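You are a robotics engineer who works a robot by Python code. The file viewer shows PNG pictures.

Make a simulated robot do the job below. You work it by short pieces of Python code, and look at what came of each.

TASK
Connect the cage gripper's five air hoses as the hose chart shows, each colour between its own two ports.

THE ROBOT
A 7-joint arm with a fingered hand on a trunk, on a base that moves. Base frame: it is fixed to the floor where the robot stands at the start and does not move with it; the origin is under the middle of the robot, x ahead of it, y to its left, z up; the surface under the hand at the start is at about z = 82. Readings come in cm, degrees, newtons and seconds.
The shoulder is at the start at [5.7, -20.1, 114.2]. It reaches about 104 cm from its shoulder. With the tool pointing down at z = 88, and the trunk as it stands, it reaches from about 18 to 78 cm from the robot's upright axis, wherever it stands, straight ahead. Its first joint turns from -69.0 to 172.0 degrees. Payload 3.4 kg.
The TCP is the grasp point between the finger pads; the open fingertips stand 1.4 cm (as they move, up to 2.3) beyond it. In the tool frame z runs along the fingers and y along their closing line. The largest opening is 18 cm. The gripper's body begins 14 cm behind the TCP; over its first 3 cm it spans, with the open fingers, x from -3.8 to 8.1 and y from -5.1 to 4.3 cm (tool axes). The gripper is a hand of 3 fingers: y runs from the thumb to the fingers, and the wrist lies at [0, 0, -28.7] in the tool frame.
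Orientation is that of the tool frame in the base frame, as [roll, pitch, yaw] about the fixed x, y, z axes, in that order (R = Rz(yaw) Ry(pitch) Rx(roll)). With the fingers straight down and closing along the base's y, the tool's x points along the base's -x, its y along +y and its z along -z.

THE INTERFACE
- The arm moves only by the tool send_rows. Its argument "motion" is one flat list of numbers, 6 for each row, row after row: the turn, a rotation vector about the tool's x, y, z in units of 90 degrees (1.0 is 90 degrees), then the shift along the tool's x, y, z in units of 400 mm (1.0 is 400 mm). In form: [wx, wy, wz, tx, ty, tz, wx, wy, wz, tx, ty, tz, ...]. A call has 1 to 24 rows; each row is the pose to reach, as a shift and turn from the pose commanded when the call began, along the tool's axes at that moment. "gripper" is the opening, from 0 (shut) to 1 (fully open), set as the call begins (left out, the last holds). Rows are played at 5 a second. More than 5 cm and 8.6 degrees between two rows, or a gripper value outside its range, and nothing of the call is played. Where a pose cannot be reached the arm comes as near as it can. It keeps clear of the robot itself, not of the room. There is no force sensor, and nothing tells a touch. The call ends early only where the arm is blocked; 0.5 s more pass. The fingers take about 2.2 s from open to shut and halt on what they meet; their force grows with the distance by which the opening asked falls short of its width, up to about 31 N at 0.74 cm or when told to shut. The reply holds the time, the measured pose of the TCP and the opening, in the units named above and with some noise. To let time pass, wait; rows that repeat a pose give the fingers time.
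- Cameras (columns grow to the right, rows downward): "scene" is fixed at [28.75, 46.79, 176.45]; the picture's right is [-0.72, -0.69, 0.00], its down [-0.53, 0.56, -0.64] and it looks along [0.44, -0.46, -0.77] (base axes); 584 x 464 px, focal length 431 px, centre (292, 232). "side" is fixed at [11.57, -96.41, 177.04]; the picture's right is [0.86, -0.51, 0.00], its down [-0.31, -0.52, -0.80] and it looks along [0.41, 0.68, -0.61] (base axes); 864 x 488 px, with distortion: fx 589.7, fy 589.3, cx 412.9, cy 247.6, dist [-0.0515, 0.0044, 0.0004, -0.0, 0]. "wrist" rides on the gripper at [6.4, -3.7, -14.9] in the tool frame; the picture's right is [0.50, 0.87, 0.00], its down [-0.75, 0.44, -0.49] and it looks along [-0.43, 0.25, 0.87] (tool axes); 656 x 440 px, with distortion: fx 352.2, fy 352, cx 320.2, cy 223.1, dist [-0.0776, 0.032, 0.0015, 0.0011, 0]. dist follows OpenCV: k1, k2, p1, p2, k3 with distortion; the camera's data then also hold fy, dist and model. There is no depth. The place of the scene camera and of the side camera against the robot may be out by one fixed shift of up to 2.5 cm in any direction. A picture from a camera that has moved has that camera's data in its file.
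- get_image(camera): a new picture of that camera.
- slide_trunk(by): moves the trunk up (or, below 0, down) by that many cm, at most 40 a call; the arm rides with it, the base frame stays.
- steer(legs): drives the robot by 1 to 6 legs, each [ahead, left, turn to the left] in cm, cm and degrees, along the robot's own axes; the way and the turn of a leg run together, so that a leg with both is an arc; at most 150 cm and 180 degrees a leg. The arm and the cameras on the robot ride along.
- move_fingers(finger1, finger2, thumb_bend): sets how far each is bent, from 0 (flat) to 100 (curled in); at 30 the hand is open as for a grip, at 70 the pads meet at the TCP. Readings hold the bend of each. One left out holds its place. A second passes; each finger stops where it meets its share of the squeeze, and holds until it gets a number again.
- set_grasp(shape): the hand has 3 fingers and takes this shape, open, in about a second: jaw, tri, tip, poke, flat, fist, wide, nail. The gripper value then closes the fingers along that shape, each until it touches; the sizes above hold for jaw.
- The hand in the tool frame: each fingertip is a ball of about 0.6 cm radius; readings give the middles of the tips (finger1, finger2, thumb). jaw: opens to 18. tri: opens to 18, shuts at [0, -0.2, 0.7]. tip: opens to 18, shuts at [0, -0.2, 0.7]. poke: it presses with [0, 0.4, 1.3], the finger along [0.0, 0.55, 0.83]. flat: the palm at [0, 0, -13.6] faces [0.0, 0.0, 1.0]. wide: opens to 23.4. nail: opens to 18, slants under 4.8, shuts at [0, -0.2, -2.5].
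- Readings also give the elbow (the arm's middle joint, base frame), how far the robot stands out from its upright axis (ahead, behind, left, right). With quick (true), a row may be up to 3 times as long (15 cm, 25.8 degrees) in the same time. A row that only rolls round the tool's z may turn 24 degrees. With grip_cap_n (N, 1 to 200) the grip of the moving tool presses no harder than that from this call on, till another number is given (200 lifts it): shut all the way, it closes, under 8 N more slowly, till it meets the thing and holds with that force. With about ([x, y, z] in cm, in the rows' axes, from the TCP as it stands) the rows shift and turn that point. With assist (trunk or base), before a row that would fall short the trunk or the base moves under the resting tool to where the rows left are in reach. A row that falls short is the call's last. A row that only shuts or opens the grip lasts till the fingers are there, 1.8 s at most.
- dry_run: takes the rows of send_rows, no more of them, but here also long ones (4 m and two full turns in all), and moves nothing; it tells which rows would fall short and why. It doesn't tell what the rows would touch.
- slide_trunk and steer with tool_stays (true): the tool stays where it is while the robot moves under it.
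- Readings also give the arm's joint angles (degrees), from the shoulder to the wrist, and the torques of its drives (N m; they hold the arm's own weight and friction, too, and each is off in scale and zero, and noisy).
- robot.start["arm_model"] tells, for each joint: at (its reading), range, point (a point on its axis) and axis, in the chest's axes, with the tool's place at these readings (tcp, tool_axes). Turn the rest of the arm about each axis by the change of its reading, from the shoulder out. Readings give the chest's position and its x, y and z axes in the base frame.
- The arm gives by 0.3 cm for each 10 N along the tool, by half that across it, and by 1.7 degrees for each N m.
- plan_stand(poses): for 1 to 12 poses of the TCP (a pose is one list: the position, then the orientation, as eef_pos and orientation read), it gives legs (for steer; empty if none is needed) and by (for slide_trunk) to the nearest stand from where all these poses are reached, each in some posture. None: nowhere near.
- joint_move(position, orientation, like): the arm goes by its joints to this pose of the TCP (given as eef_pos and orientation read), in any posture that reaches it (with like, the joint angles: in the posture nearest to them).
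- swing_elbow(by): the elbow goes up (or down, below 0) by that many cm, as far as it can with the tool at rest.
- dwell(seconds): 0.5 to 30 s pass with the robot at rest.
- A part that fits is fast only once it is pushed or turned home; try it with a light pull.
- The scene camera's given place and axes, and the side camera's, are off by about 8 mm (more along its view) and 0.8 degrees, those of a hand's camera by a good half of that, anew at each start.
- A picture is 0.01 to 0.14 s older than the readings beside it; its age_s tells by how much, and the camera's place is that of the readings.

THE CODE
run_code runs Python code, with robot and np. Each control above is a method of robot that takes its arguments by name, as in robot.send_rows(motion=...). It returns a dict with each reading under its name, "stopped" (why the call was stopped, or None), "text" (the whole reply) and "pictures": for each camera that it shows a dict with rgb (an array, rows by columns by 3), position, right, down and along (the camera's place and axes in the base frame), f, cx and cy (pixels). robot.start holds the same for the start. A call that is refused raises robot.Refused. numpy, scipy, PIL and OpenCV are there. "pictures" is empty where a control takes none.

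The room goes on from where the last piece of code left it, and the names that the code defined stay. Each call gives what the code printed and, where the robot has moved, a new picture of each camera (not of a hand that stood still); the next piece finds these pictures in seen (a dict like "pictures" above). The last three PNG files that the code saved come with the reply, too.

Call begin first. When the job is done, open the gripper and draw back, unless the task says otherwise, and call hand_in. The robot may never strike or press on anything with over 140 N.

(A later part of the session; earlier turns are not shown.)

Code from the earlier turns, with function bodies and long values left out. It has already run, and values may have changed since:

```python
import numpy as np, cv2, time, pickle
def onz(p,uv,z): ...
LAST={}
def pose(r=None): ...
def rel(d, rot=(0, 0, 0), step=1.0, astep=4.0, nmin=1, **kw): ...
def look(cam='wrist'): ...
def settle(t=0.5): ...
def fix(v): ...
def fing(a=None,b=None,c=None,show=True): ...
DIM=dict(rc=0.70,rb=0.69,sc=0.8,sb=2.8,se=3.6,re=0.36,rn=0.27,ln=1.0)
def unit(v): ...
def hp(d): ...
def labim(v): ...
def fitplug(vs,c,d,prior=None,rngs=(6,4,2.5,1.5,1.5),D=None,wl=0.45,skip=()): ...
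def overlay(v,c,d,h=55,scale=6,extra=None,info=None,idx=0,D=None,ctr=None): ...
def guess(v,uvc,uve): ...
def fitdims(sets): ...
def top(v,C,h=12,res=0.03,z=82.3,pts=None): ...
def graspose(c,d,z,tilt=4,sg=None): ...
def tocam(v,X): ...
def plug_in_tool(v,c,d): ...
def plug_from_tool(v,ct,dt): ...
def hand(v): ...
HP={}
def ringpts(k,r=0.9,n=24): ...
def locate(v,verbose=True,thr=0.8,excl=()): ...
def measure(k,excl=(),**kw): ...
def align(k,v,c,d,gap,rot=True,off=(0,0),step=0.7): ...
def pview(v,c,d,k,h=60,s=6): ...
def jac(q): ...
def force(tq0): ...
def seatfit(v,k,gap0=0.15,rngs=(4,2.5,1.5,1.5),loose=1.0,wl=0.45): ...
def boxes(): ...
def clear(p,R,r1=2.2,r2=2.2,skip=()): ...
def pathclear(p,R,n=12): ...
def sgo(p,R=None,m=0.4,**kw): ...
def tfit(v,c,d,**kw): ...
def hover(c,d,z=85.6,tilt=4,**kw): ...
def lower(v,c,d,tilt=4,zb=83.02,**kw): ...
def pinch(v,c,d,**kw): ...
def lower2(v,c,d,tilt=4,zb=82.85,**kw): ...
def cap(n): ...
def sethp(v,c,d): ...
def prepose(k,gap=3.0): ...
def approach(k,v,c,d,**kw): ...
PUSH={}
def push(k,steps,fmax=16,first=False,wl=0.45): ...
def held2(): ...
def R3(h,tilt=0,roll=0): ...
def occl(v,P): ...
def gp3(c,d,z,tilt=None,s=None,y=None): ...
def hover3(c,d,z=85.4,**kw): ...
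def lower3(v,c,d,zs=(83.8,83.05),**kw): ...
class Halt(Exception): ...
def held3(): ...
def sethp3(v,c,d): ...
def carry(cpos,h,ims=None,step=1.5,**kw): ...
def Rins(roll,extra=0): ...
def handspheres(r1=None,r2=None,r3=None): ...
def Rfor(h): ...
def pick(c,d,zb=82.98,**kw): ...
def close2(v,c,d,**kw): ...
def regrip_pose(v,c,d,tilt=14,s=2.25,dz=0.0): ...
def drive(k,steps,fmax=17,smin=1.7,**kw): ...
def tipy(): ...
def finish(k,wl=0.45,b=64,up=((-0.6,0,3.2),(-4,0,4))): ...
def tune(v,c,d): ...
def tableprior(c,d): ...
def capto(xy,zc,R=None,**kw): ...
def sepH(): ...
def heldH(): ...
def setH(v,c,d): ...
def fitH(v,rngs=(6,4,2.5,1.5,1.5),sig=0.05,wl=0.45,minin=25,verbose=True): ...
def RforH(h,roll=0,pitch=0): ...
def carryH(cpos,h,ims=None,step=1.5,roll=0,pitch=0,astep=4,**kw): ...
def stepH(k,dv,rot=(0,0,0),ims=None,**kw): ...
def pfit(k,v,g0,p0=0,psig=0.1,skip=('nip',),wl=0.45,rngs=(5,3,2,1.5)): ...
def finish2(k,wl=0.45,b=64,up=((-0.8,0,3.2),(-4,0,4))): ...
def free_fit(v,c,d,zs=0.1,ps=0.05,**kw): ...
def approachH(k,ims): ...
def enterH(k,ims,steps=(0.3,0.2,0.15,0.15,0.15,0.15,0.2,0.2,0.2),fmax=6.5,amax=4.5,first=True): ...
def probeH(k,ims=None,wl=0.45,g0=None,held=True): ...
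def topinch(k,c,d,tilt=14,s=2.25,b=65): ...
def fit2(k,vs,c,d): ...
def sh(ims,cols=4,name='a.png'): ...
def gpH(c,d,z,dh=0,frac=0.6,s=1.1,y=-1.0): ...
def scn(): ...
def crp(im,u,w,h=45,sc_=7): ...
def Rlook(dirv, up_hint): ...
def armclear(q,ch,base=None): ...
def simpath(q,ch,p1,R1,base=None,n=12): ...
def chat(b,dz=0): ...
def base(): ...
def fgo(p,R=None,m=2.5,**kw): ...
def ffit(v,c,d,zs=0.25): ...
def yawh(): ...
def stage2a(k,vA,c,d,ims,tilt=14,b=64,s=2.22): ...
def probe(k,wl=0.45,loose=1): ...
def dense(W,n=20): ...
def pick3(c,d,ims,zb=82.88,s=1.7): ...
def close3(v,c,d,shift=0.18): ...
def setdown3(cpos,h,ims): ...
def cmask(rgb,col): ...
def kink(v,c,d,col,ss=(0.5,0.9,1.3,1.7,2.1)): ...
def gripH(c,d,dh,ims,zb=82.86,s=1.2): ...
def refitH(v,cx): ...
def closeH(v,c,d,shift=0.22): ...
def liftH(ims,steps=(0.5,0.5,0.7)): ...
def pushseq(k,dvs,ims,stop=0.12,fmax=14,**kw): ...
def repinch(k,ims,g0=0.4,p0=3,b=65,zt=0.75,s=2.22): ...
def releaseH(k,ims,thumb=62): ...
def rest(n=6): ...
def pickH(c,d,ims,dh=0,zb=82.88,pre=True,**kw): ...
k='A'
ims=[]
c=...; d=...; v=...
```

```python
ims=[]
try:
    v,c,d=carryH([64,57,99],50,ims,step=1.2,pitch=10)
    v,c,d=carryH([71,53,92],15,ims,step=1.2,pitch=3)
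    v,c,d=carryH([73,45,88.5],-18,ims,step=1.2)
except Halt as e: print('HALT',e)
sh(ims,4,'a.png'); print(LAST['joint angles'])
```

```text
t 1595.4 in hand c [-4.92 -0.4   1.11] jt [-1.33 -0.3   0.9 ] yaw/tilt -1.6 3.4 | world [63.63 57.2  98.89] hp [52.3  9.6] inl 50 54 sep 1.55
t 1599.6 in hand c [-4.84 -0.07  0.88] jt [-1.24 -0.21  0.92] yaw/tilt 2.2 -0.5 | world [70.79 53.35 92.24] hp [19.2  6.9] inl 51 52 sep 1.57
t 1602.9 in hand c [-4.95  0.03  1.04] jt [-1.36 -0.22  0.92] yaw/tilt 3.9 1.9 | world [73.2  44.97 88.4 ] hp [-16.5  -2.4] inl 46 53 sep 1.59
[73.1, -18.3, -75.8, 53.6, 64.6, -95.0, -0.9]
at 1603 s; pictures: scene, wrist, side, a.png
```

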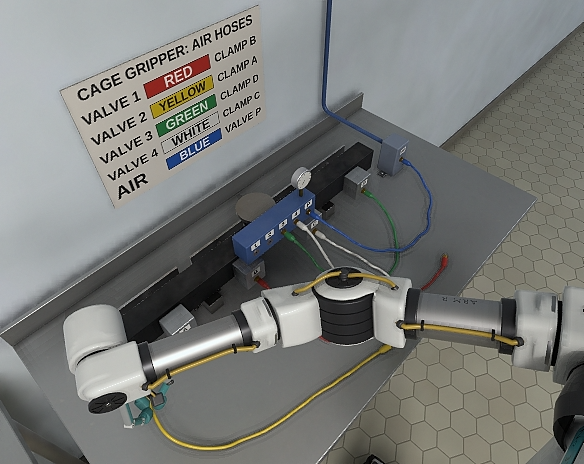

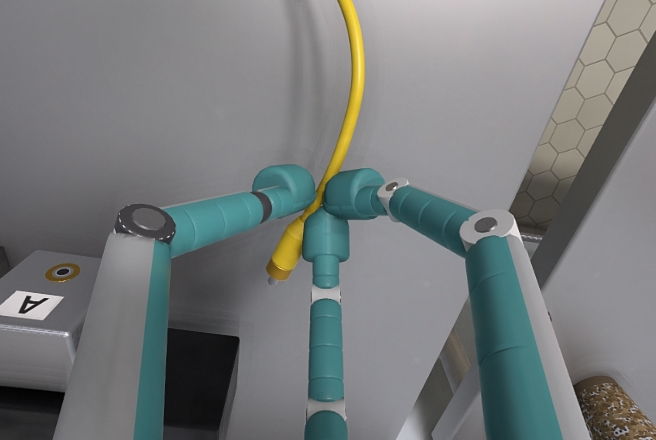

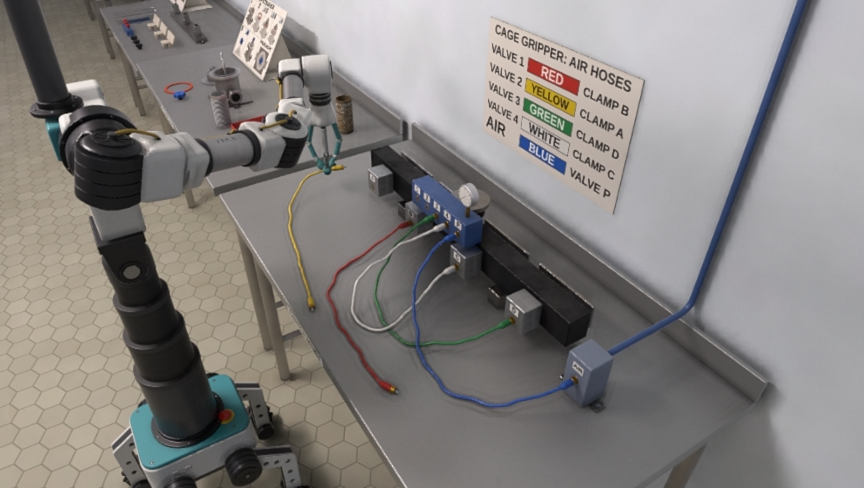

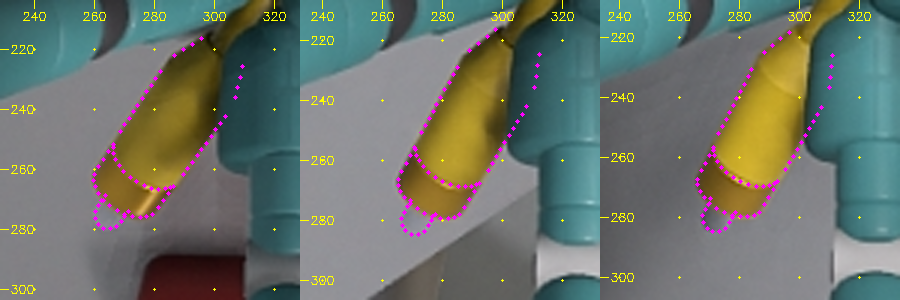

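```python
ims=[]
def ycheck():
    s=look('side'); M=cmask(s['rgb'],'yellow'); M[:260]=0; M[:,:270]=0; M[:,420:]=0; M[420:]=0
    ys,xs=np.nonzero(M>0.4); i=np.argsort(ys)[-15:]; print('  low yellow px',xs[i].mean(),ys[i].mean(),onz(s,(xs[i].mean(),ys[i].mean()),82.6))
try:
    ycheck()
    v,c,d=carryH([72.8,38.5,88.3],-26,ims,step=1.0); ycheck()
    v,c,d=carryH([72.6,33,88],-18,ims,step=1.0); ycheck()
except Halt as e: print('HALT',e)
sh(ims,4,'a.png'); print(LAST['joint angles'])
```

```text
low yellow px 369.93333333333334 366.26666666666665 [ 46.485 -20.43   82.6  ]
t 1604.6 in hand c [-4.93 -0.07  0.94] jt [-1.34 -0.25  0.91] yaw/tilt 2.9 0.6 | world [72.7  38.29 88.36] hp [-26.7   0.9] inl 47 51 sep 1.56
  low yellow px 370.0 366.73333333333335 [ 46.437 -20.551  82.6  ]
t 1607.7 in hand c [-4.98 -0.34  0.84] jt [-1.38 -0.3   0.9 ] yaw/tilt -0.6 -0.9 | world [72.6  32.78 88.12] hp [-21.7   1.3] inl 50 55 sep 1.56
  low yellow px 370.1333333333333 367.46666666666664 [ 46.368 -20.744  82.6  ]
[68.0, 1.5, -74.0, 80.8, 63.5, -99.9, 4.7]
at 1608 s; pictures: scene, wrist, side, a.png
```

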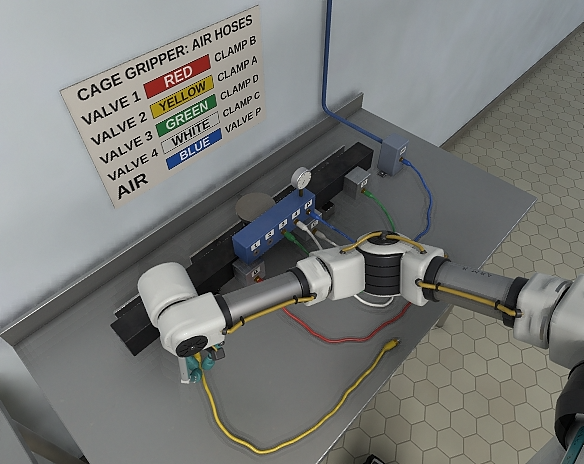

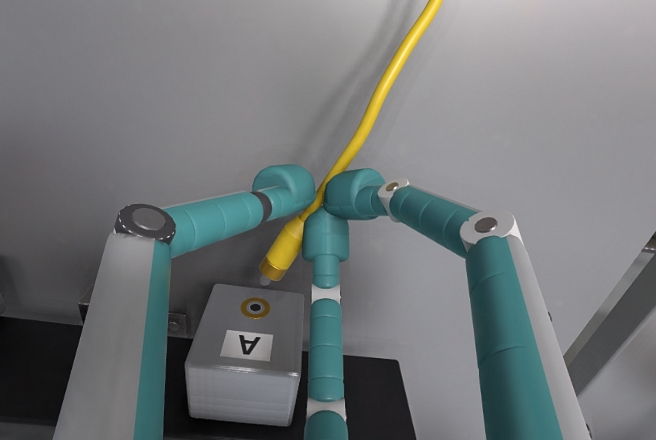

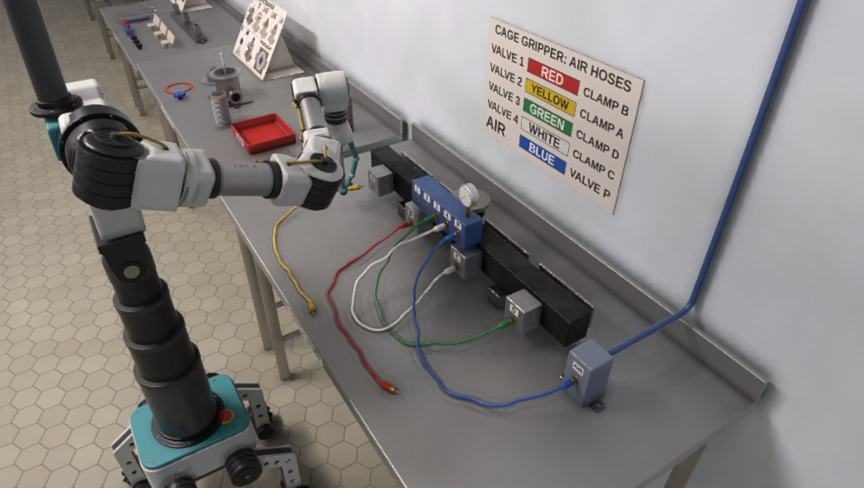

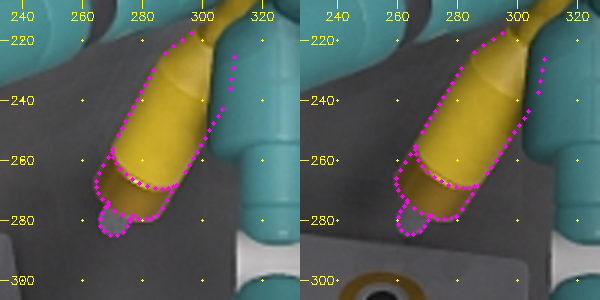

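```python
ims=[]
try:
    v,c,d=carryH([72.8,32.2,87.7],-8,ims,step=0.8)
    v,c,d=carryH([72.9,32.06,87.6],1,ims,step=0.8)
    v,c,d=approachH(k,ims)
except Halt as e: print('HALT',e)
sh(ims[2:],4,'a.png'); print(clear(pose()[0]+[1.5,0,0],pose()[1]))
```

```text
t 1609.1 in hand c [-5.02 -0.49  0.9 ] jt [-1.42 -0.35  0.9 ] yaw/tilt -2.2 0.1 | world [72.88 32.12 87.56] hp [-9.5 -0.9] inl 52 56 sep 1.56
t 1610.4 in hand c [-5.01 -0.59  0.89] jt [-1.41 -0.38  0.91] yaw/tilt -3.3 -0.3 | world [72.91 32.05 87.58] hp [0.  0.2] inl 52 56 sep 1.60
locate ['A'] [-0.022  0.003 -0.019 -0.001  0.017  0.004] res [ 0.01 -0.01]
t 1611.4 in hand c [-5.   -0.59  0.88] jt [-1.41 -0.38  0.91] yaw/tilt -3.3 -0.6 | world [72.9  32.02 87.58] hp [-0.1  0.5] inl 52 56 sep 1.60
  port A collar gap 3.08 tip off y,z [-0.036  0.07 ] collar off [-0.036  0.063] hp [-0.053  0.469]
  move [ 0.886  0.044 -0.022] rot [ 0.001  0.469 -0.047]
locate ['A'] [ 0.043 -0.035  0.028 -0.012 -0.028 -0.017] res [-0.02  0.01]
t 1613.0 in hand c [-4.96 -0.56  0.82] jt [-1.37 -0.36  0.92] yaw/tilt -3.1 -1.5 | world [73.64 32.06 87.68] hp [0.2 1.4] inl 52 57 sep 1.60
  port A collar gap 2.33 tip off y,z [0.01  0.184] collar off [0.006 0.164] hp [0.226 1.44 ]
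  move [ 0.779 -0.008 -0.184] rot [0. 0. 0.]
locate ['A'] [ 0.001 -0.013 -0.002 -0.006  0.    -0.005] res [-0. -0.]
t 1614.4 in hand c [-4.97 -0.52  0.85] jt [-1.38 -0.35  0.92] yaw/tilt -2.6 -1.1 | world [74.51 32.11 87.49] hp [0.7 1. ] inl 50 55 sep 1.60
  port A collar gap 1.46 tip off y,z [ 0.061 -0.011] collar off [ 0.051 -0.025] hp [0.705 0.999]
[(0.72, 'clampA', 22), (5.38, 'beam', 26), (12.94, 'clampB', 42)]
at 1614 s; pictures: scene, wrist, side, a.png
```

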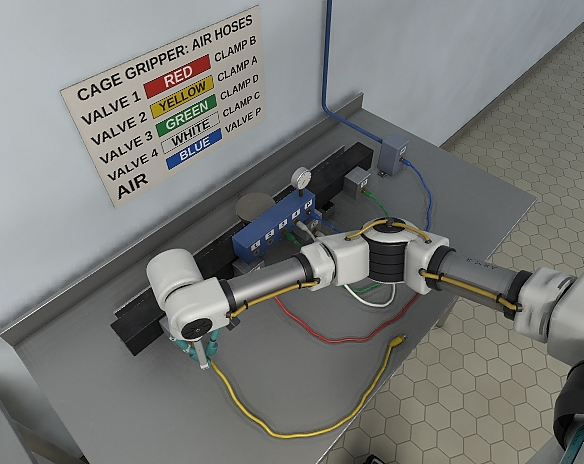

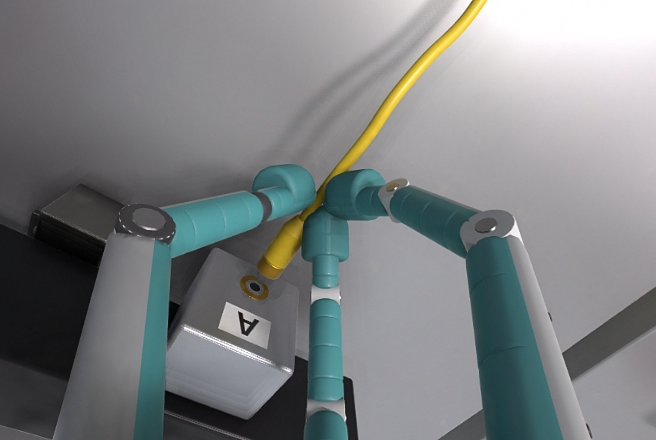

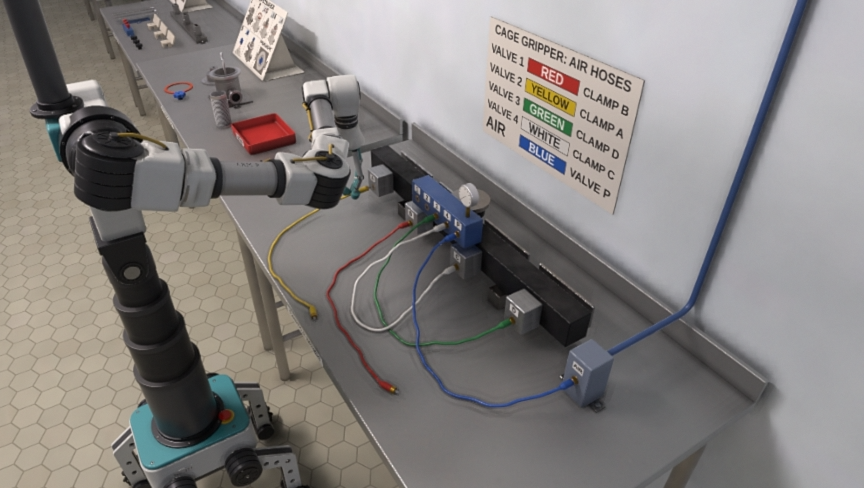

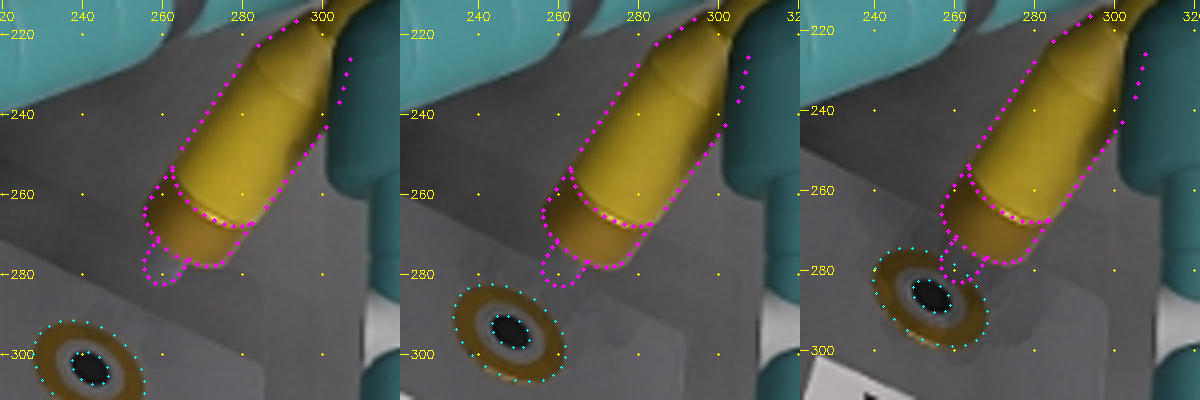

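```python
ims=[]
try:
    rel([0,-0.04,0.0],step=0.2); settle()
    v,c,d=enterH(k,ims,steps=(0.3,0.2,0.15,0.15,0.15,0.15,0.18,0.18,0.15),fmax=6.0,amax=3.8)
except Halt as e: print('HALT',e)
sh(ims[-6:],3,'a.png')
```

```text
gap 1.01 off [-0.02 -0.07] hp [1.2 0.1] F [-0.   0.   0.1] | c [-5.  -0.5  0.9] jt [-1.41 -0.36  0.91] tips [ 0.4   0.51  0.62 -0.47  0.55  0.59 -0.02 -1.02  0.74] tcp [69.95 32.24 88.36]
HALT poor fit
at 1618 s; pictures: scene, wrist, side, a.png
```

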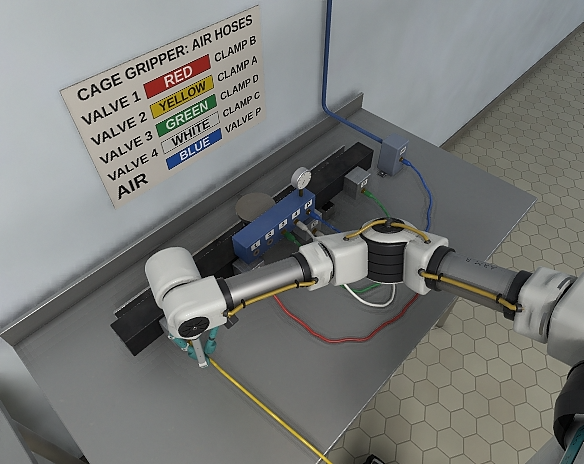

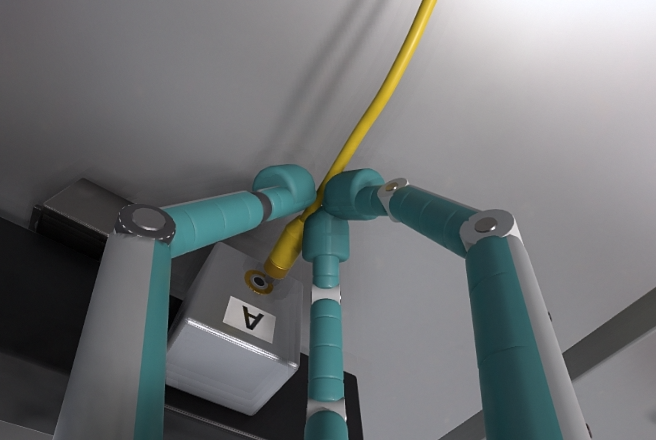

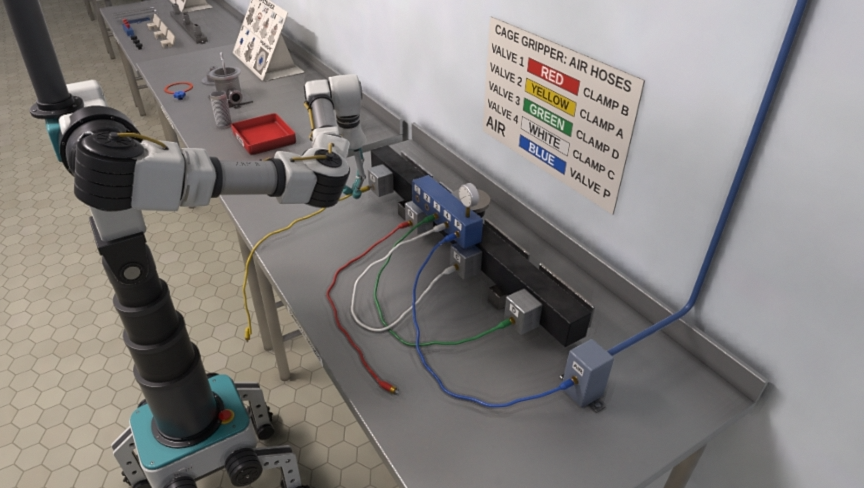

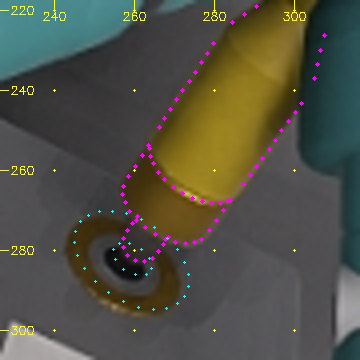

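```python
ims=[]
print(force(PUSH['tq0'])[:3],sepH(),LAST['fingertips'])
rel([-0.8,0,0],step=0.3); settle(2.0)
v=locate(fix(look()),excl=(k,))
best=[]
for yaw in (-3,2,7):
  for tl in (-5,0):
    dt=unit(np.array([-1,np.tan(np.radians(yaw)),np.tan(np.radians(tl))])); J=np.array([-1.4,-0.28,0.91])
    c,d=plug_from_tool(v,J+3.6*dt,dt); ref=HP['ref']
    def prior(c,d):
        a,b=plug_in_tool(v,c,d); g=a-3.6*b
        return np.array([(g[1]-ref[1])/0.3,(g[2]-ref[2])/0.05])
    c,d,info=fitplug([v],c,d,prior,rngs=(6,4,2.5,1.5,1.5),skip=('nip',),wl=0.45); best.append((info['inl'],c,d)); print(yaw,tl,info['inl'],info['n'],np.round(plug_in_tool(v,c,d),2).ravel(),hp(d))
_,c,d=max(best,key=lambda t:t[0]); sh([pview(v,c,d,k,60,5)],1,'a.png')
```

```text
[-0.148  0.247  0.529] 1.61 [[0.4, 0.63, 0.63], [-0.47, 0.55, 0.59], [-0.02, -1.02, 0.74]]
locate [] [0. 0. 0. 0. 0. 0.] res []
-3 -5 49 54 [-4.98 -0.15  1.13 -1.    0.04  0.06] [ 5.342 -3.513]
-3 0 49 54 [-4.98 -0.15  1.13 -1.    0.04  0.06] [ 5.342 -3.513]
2 -5 49 54 [-4.98 -0.15  1.13 -1.    0.04  0.06] [ 5.342 -3.513]
2 0 49 54 [-4.98 -0.15  1.13 -1.    0.04  0.06] [ 5.342 -3.513]
7 -5 49 54 [-4.98 -0.15  1.13 -1.    0.04  0.06] [ 5.342 -3.513]
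7 0 49 54 [-4.98 -0.15  1.13 -1.    0.04  0.06] [ 5.342 -3.513]
at 1627 s; pictures: scene, wrist, side, a.png
```

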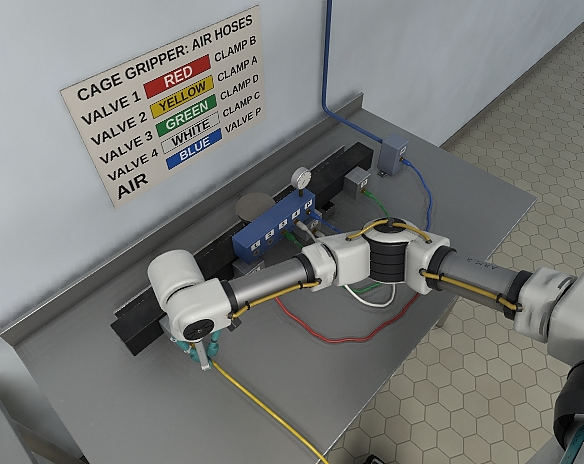

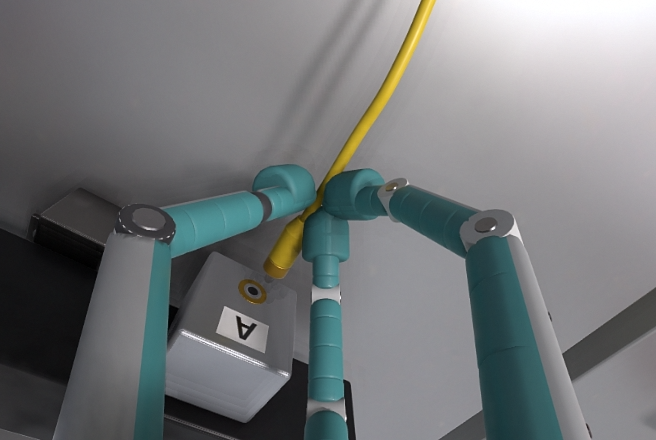

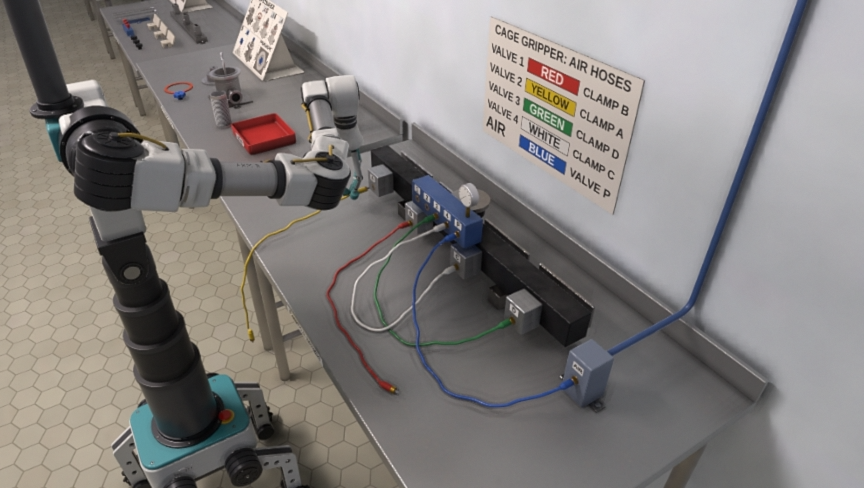

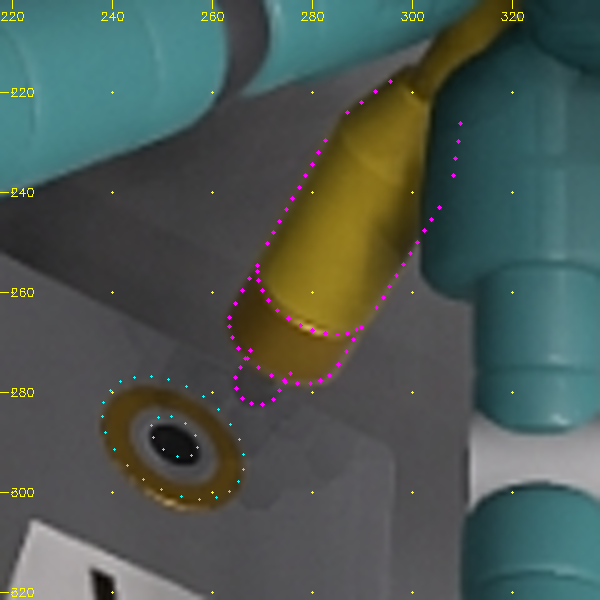

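```python
ct,dt=plug_in_tool(v,c,d); HP.update(c=ct,d=dt)
ims=[]
try:
    v,c,d=approachH(k,ims)
    settle(); v,c,d=measure(k)
except Halt as e: print('HALT',e)
sh(ims,4,'a.png'); print(clear(pose()[0]+[1.5,0,0],pose()[1]))
```

```text
locate ['A'] [-0.047 -0.04  -0.051 -0.022  0.037 -0.009] res [-0.   -0.03]
t 1631.1 in hand c [-4.95 -0.17  1.11] jt [-1.36 -0.27  0.92] yaw/tilt 1.6 3.0 | world [74.16 32.42 87.22] hp [ 4.9 -3.1] inl 47 53 sep 1.52
  port A collar gap 1.81 tip off y,z [ 0.432 -0.334] collar off [ 0.364 -0.291] hp [ 4.9   -3.126]
  move [-0.434  0.074  0.019] rot [-0.005 -3.13  -4.995]
locate ['A'] [-0.041 -0.002 -0.04  -0.004  0.032  0.003] res [ 0.01 -0.02]
t 1634.4 in hand c [-4.95 -0.12  1.09] jt [-1.35 -0.25  0.93] yaw/tilt 2.1 2.6 | world [73.78 32.1  87.52] hp [ 0.1 -0.1] inl 47 53 sep 1.57
  port A collar gap 2.20 tip off y,z [0.048 0.005] collar off [0.047 0.006] hp [ 0.09  -0.064]
  move [ 0.647 -0.047 -0.005] rot [0. 0. 0.]
locate ['A'] [ 0.02  -0.045  0.008 -0.017 -0.011 -0.018] res [-0.02  0.  ]
t 1638.2 in hand c [-4.97 -0.07  1.12] jt [-1.38 -0.24  0.92] yaw/tilt 2.8 3.2 | world [74.47 32.1  87.47] hp [ 0.8 -0.6] inl 50 55 sep 1.57
  port A collar gap 1.51 tip off y,z [ 0.055 -0.054] collar off [ 0.043 -0.046] hp [ 0.808 -0.586]
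locate ['A'] [ 0.021 -0.044  0.009 -0.017 -0.012 -0.018] res [-0.02  0.  ]
t 1640.3 in hand c [-4.97 -0.08  1.13] jt [-1.38 -0.25  0.92] yaw/tilt 2.7 3.3 | world [74.47 32.1  87.47] hp [ 0.8 -0.7] inl 47 54 sep 1.57
  port A collar gap 1.50 tip off y,z [ 0.051 -0.058] collar off [ 0.04  -0.049] hp [ 0.782 -0.672]
[(0.86, 'clampA', 22), (5.63, 'beam', 25), (13.41, 'clampB', 42)]
at 1641 s; pictures: scene, wrist, side, a.png
```

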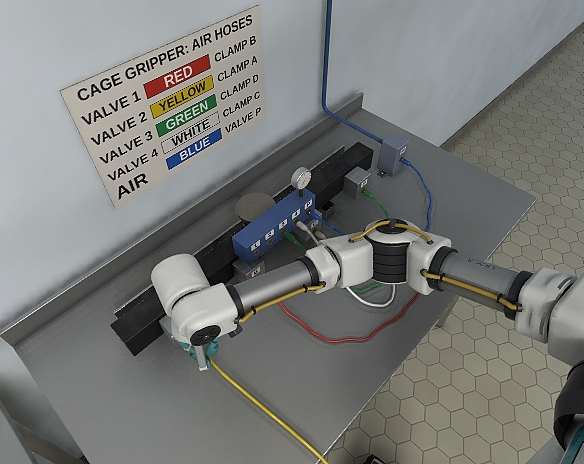

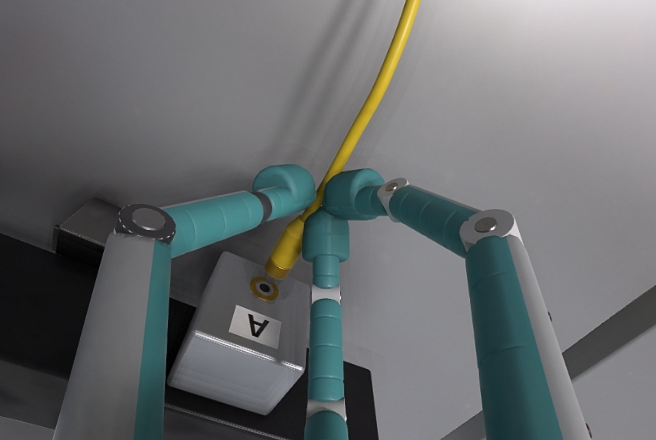

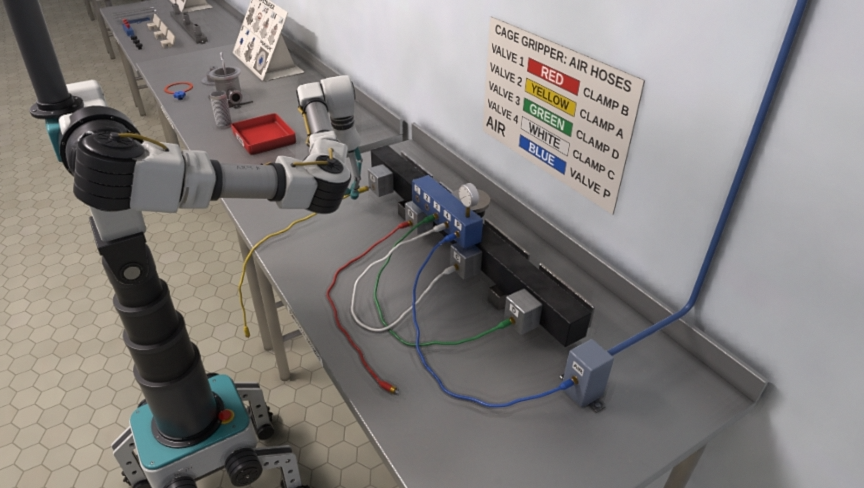

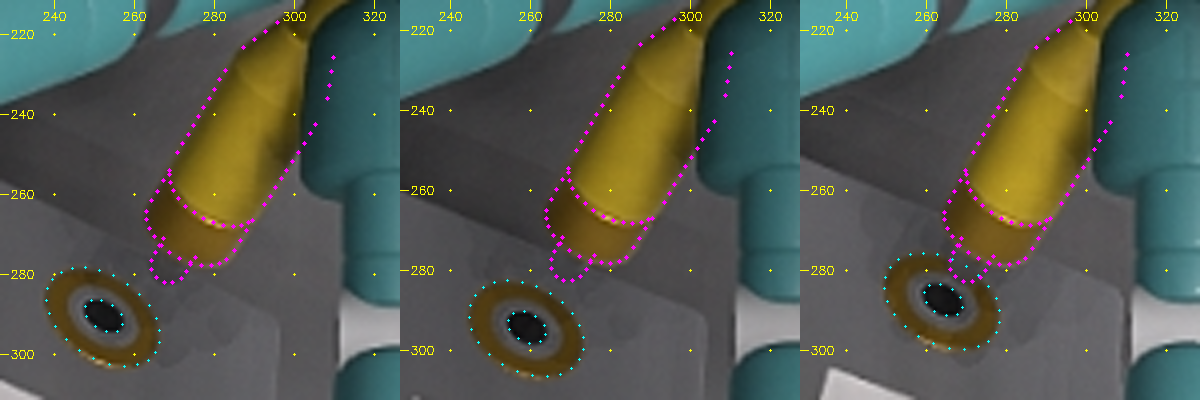

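```python
ims=[]
try:
    rel([0,-0.04,0.05],step=0.2); settle()
    v,c,d=enterH(k,ims,steps=(0.3,0.2,0.15,0.15,0.15,0.15,0.18,0.18,0.15),fmax=6.0,amax=3.8)
except Halt as e: print('HALT',e)
sh(ims[-6:],3,'a.png')
```

```text
gap 1.26 off [-0.05  0.14] hp [0.1 0.5] F [ 0.2 -0.1 -0.2] | c [-4.91 -0.1   1.07] jt [-1.32 -0.23  0.93] tips [ 0.45  0.51  0.65 -0.47  0.59  0.67 -0.02 -1.02  0.74] tcp [69.77 32.28 88.49]
gap 1.06 off [0.04 0.09] hp [0.1 0.2] F [ 0.  0. -0.] | c [-4.91 -0.1   1.08] jt [-1.32 -0.23  0.93] tips [ 0.45  0.51  0.65 -0.47  0.59  0.67 -0.02 -1.02  0.74] tcp [69.96 32.37 88.47]
gap 0.91 off [0.08 0.06] hp [ 0.9 -1.1] F [ 0.2 -0.2  0.1] | c [-4.99 -0.07  1.16] jt [-1.4  -0.25  0.92] tips [ 0.45  0.51  0.65 -0.47  0.59  0.67 -0.02 -1.02  0.74] tcp [70.03 32.38 88.51]
gap 0.68 off [-0.02 -0.1 ] hp [ 1. -2.] F [ 0.1 -0.1  0. ] | c [-5.   -0.08  1.22] jt [-1.42 -0.26  0.92] tips [ 0.45  0.51  0.65 -0.47  0.59  0.67 -0.02 -1.02  0.74] tcp [70.24 32.29 88.4 ]
gap 0.72 off [-0.01 -0.18] hp [ 1.7 -2.8] F [ 1.9 -0.  -0.2] | c [-4.87 -0.02  1.26] jt [-1.3  -0.25  0.92] tips [ 0.45  0.51  0.65 -0.55  0.51  0.77 -0.02 -1.02  0.74] tcp [70.33 32.23 88.38]
gap 0.66 off [ 0.05 -0.1 ] hp [ 0.6 -2.6] F [3.  0.1 0.2] | c [-4.82 -0.09  1.25] jt [-1.24 -0.25  0.92] tips [ 0.45  0.51  0.65 -0.55  0.51  0.77 -0.02 -1.02  0.74] tcp [70.44 32.36 88.44]
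gap 0.44 off [ 0.14 -0.21] hp [ 0.7 -3.9] F [3.5 0.3 0.6] | c [-4.85 -0.1   1.32] jt [-1.27 -0.26  0.92] tips [ 0.45  0.51  0.65 -0.5   0.49  0.63 -0.02 -1.02  0.74] tcp [70.64 32.45 88.41]
at 1659 s; pictures: scene, wrist, side, a.png
```

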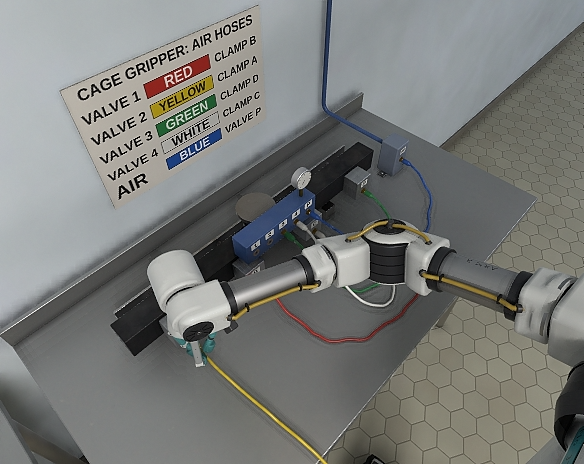

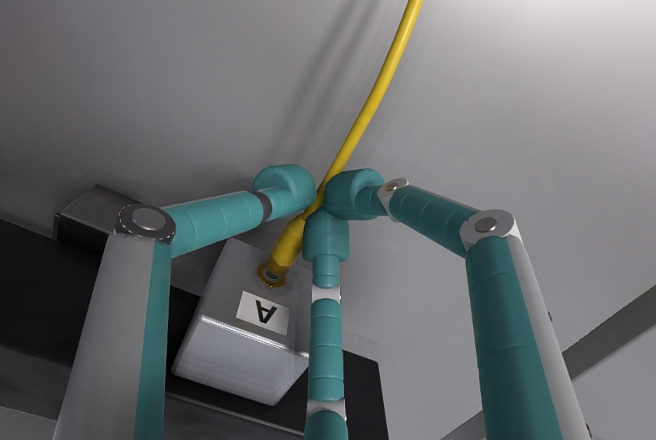

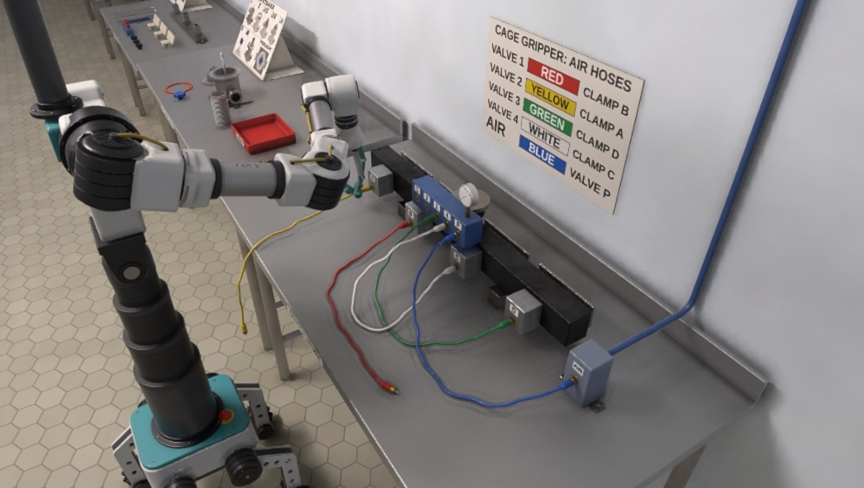

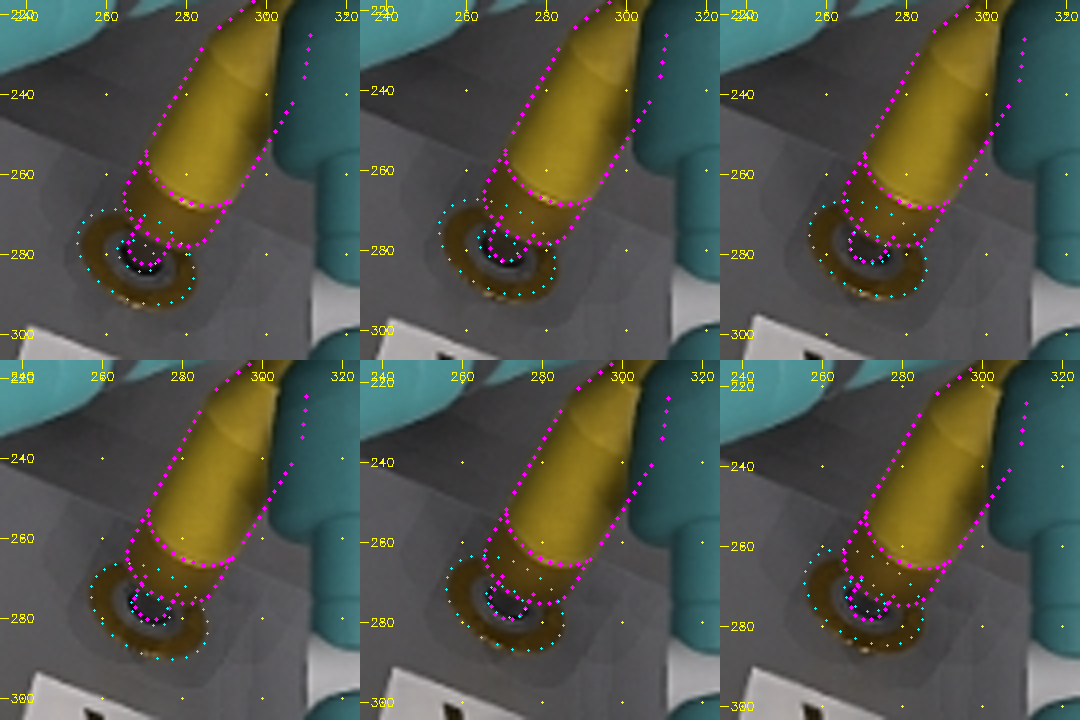

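```python
ims=[]; PUSH['gap']=0.6
try:
    v,c,d=probeH(k,ims); Fp=PUSH['F']
    for dx in (0.15,0.15,0.15,0.12,0.12):
        rel([dx,0,0],step=0.25); settle(); v,c,d=probeH(k,ims)
        if PUSH['F']>7.2 or PUSH['F']<Fp-0.3 or np.abs(hp(d)).max()>4.5: break
        Fp=PUSH['F']
except Halt as e: print('HALT',e)
sh(ims[-6:],3,'a.png')
```

```text
gap 0.57 off [0.09 0.01] hp [-0.7 -0.6] inl 29 32 F [3.5 0.3 0.6] | c [-4.73 -0.15  1.1 ] jt [-1.14 -0.23  0.9 ] tips [ 0.45  0.51  0.65 -0.5   0.49  0.63 -0.02 -1.02  0.74] sep 1.52 tcp [70.64 32.45 88.41]
gap 0.53 off [ 0.04 -0.  ] hp [-0.9  0. ] inl 28 32 F [4.7 0.1 0. ] | c [-4.67 -0.19  1.06] jt [-1.08 -0.25  0.9 ] tips [ 0.47  0.48  0.59 -0.4   0.54  0.54 -0.02 -1.02  0.74] sep 1.53 tcp [70.74 32.43 88.37]
gap 0.54 off [0.02 0.02] hp [ 0.4 -1.8] inl 28 32 F [4.5 0.1 0.1] | c [-4.65 -0.15  1.18] jt [-1.07 -0.29  0.9 ] tips [ 0.47  0.48  0.59 -0.4   0.54  0.54 -0.02 -1.02  0.74] sep 1.53 tcp [70.74 32.38 88.5 ]
gap 0.44 off [-0.11  0.01] hp [ 2.8 -1.1] inl 26 30 F [ 4.8  0.4 -0.3] | c [-4.55 -0.15  1.13] jt [-0.97 -0.44  0.9 ] tips [ 0.47  0.48  0.59 -0.33  0.47  0.6  -0.02 -1.02  0.74] sep 1.50 tcp [70.95 32.25 88.45]
gap 0.45 off [-0.03  0.  ] hp [ 3.2 -0.8] inl 25 30 F [ 5.   0.4 -0.3] | c [-4.46 -0.18  1.12] jt [-0.88 -0.5   0.9 ] tips [ 0.45  0.4   0.62 -0.33  0.47  0.6  -0.02 -1.02  0.74] sep 1.46 tcp [71.03 32.35 88.43]
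gap 0.22 off [-0.04  0.01] hp [ 3.3 -1.8] inl 25 28 F [5.2 0.4 0.1] | c [-4.4  -0.17  1.17] jt [-0.83 -0.5   0.9 ] tips [ 0.45  0.4   0.62 -0.33  0.47  0.6  -0.03 -0.92  0.75] sep 1.35 tcp [71.31 32.33 88.5 ]
at 1666 s; pictures: scene, wrist, side, a.png
```

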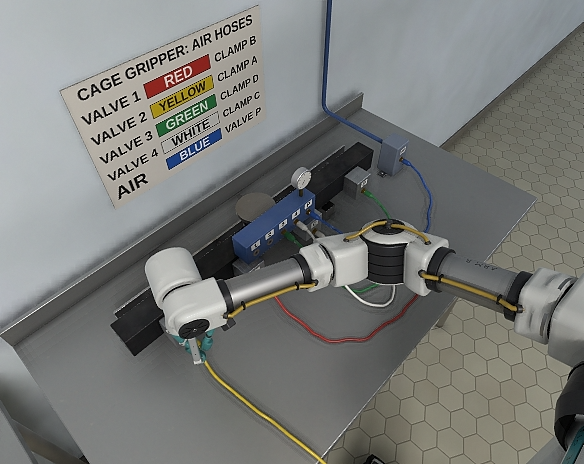

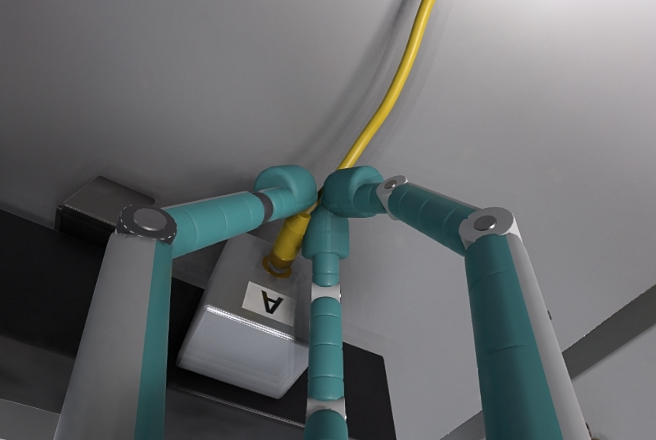

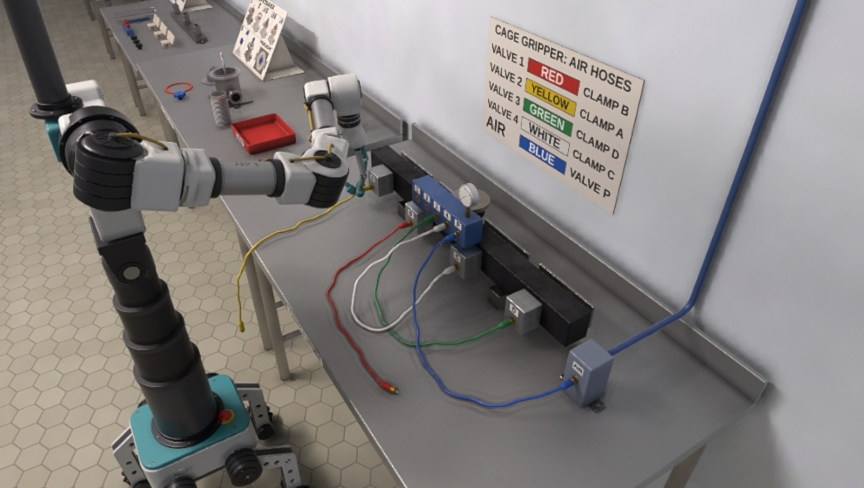

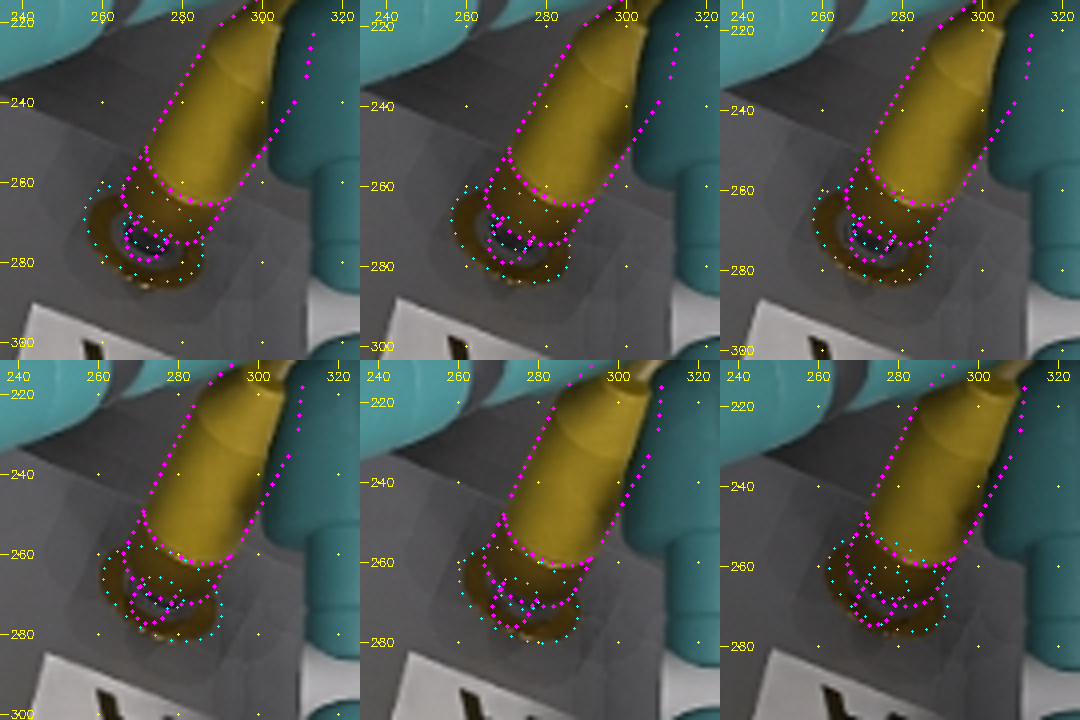

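```python
ims=[]; PUSH['gap']=0.5
try:
    rel([-0.25,0,0],step=0.25); settle(); v,c,d=probeH(k,ims,g0=0.5)
    fing(69,69,67.5); settle(1.0); v,c,d=probeH(k,ims,held=False,g0=0.5)
    fing(69,69,66); settle(2.0); v,c,d=probeH(k,ims,held=False,g0=0.5)
except Halt as e: print('HALT',e)
sh(ims[-6:],3,'a.png')
```

```text
gap 0.32 off [-0.03 -0.  ] hp [2.1 0.2] inl 26 29 F [ 2.6  0.2 -0.7] | c [-4.52 -0.2   1.05] jt [-0.93 -0.45  0.9 ] tips [ 0.45  0.4   0.62 -0.33  0.47  0.6  -0.03 -0.92  0.75] sep 1.35 tcp [71.1  32.37 88.36]
(69, 69, 67.5) [[0.66, 0.41, 0.63], [-0.92, 0.36, 0.6], [0.02, -1.42, 0.69]] [69.0, 69.0, 66.0] None
gap 0.50 off [-0.1  -0.05] hp [5.9 5.2] inl 24 25 F [0.7 0.1 0.1] | c [-4.3  -0.21  1.11] jt [-0.73 -0.7   1.27] tips [ 0.66  0.41  0.63 -0.79  0.37  0.66  0.02 -1.42  0.69] sep 1.81 tcp [71.14 32.31 88.38]
(69, 69, 66) [[0.74, 0.44, 0.73], [-0.7, 0.5, 0.73], [-0.04, -1.55, 0.74]] [69.0, 69.0, 66.0] None
gap 0.61 off [-0.09 -0.06] hp [4.2 5.1] inl 23 28 F [-0.5 -0.3  0.1] | c [-4.2  -0.2   1.12] jt [-0.62 -0.59  1.27] tips [ 0.74  0.44  0.73 -0.7   0.5   0.73 -0.04 -1.55  0.74] sep 2.02 tcp [71.13 32.31 88.38]
at 1677 s; pictures: scene, wrist, side, a.png
```

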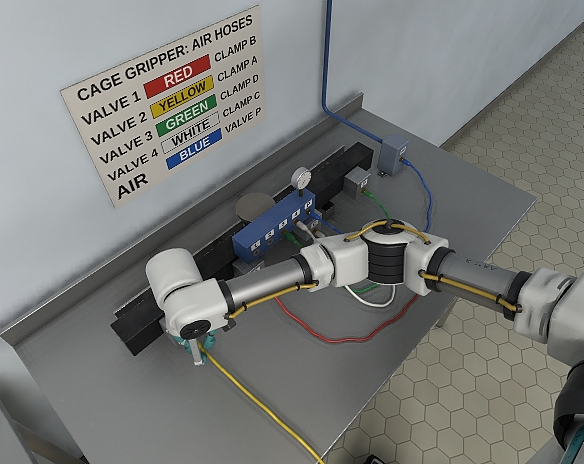

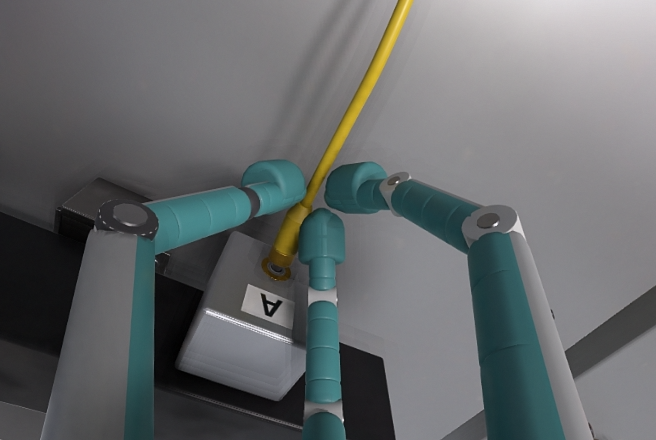

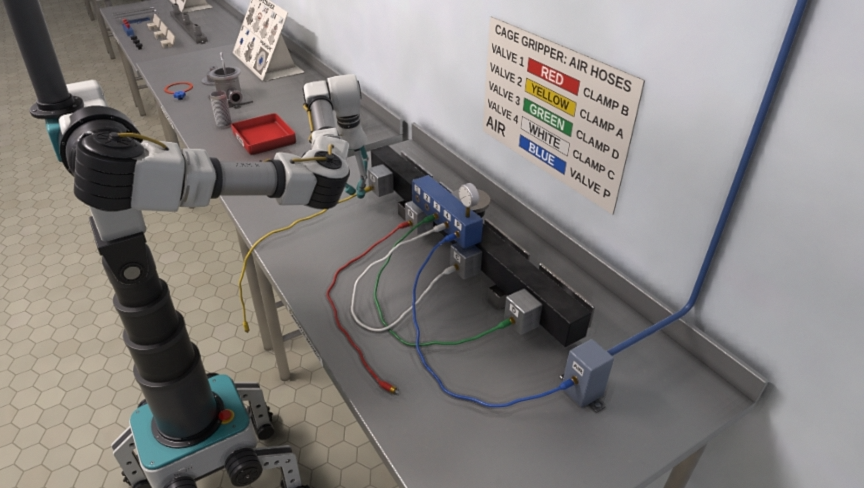

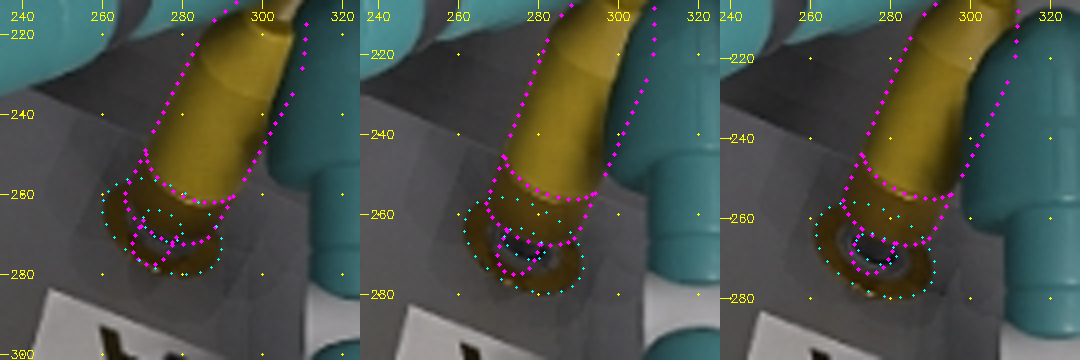

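```python
ims=[]
for i in range(4):
    v=fix(look()); vv=v
    im=crp(v['rgb'],285,245,40,6); ims.append(im); print(LAST['t']); settle(2.5)
sh(ims,4,'a.png')
```

```text
1677.2
1679.7
1682.2
1684.7
at 1687 s; pictures: scene, wrist, side, a.png
```

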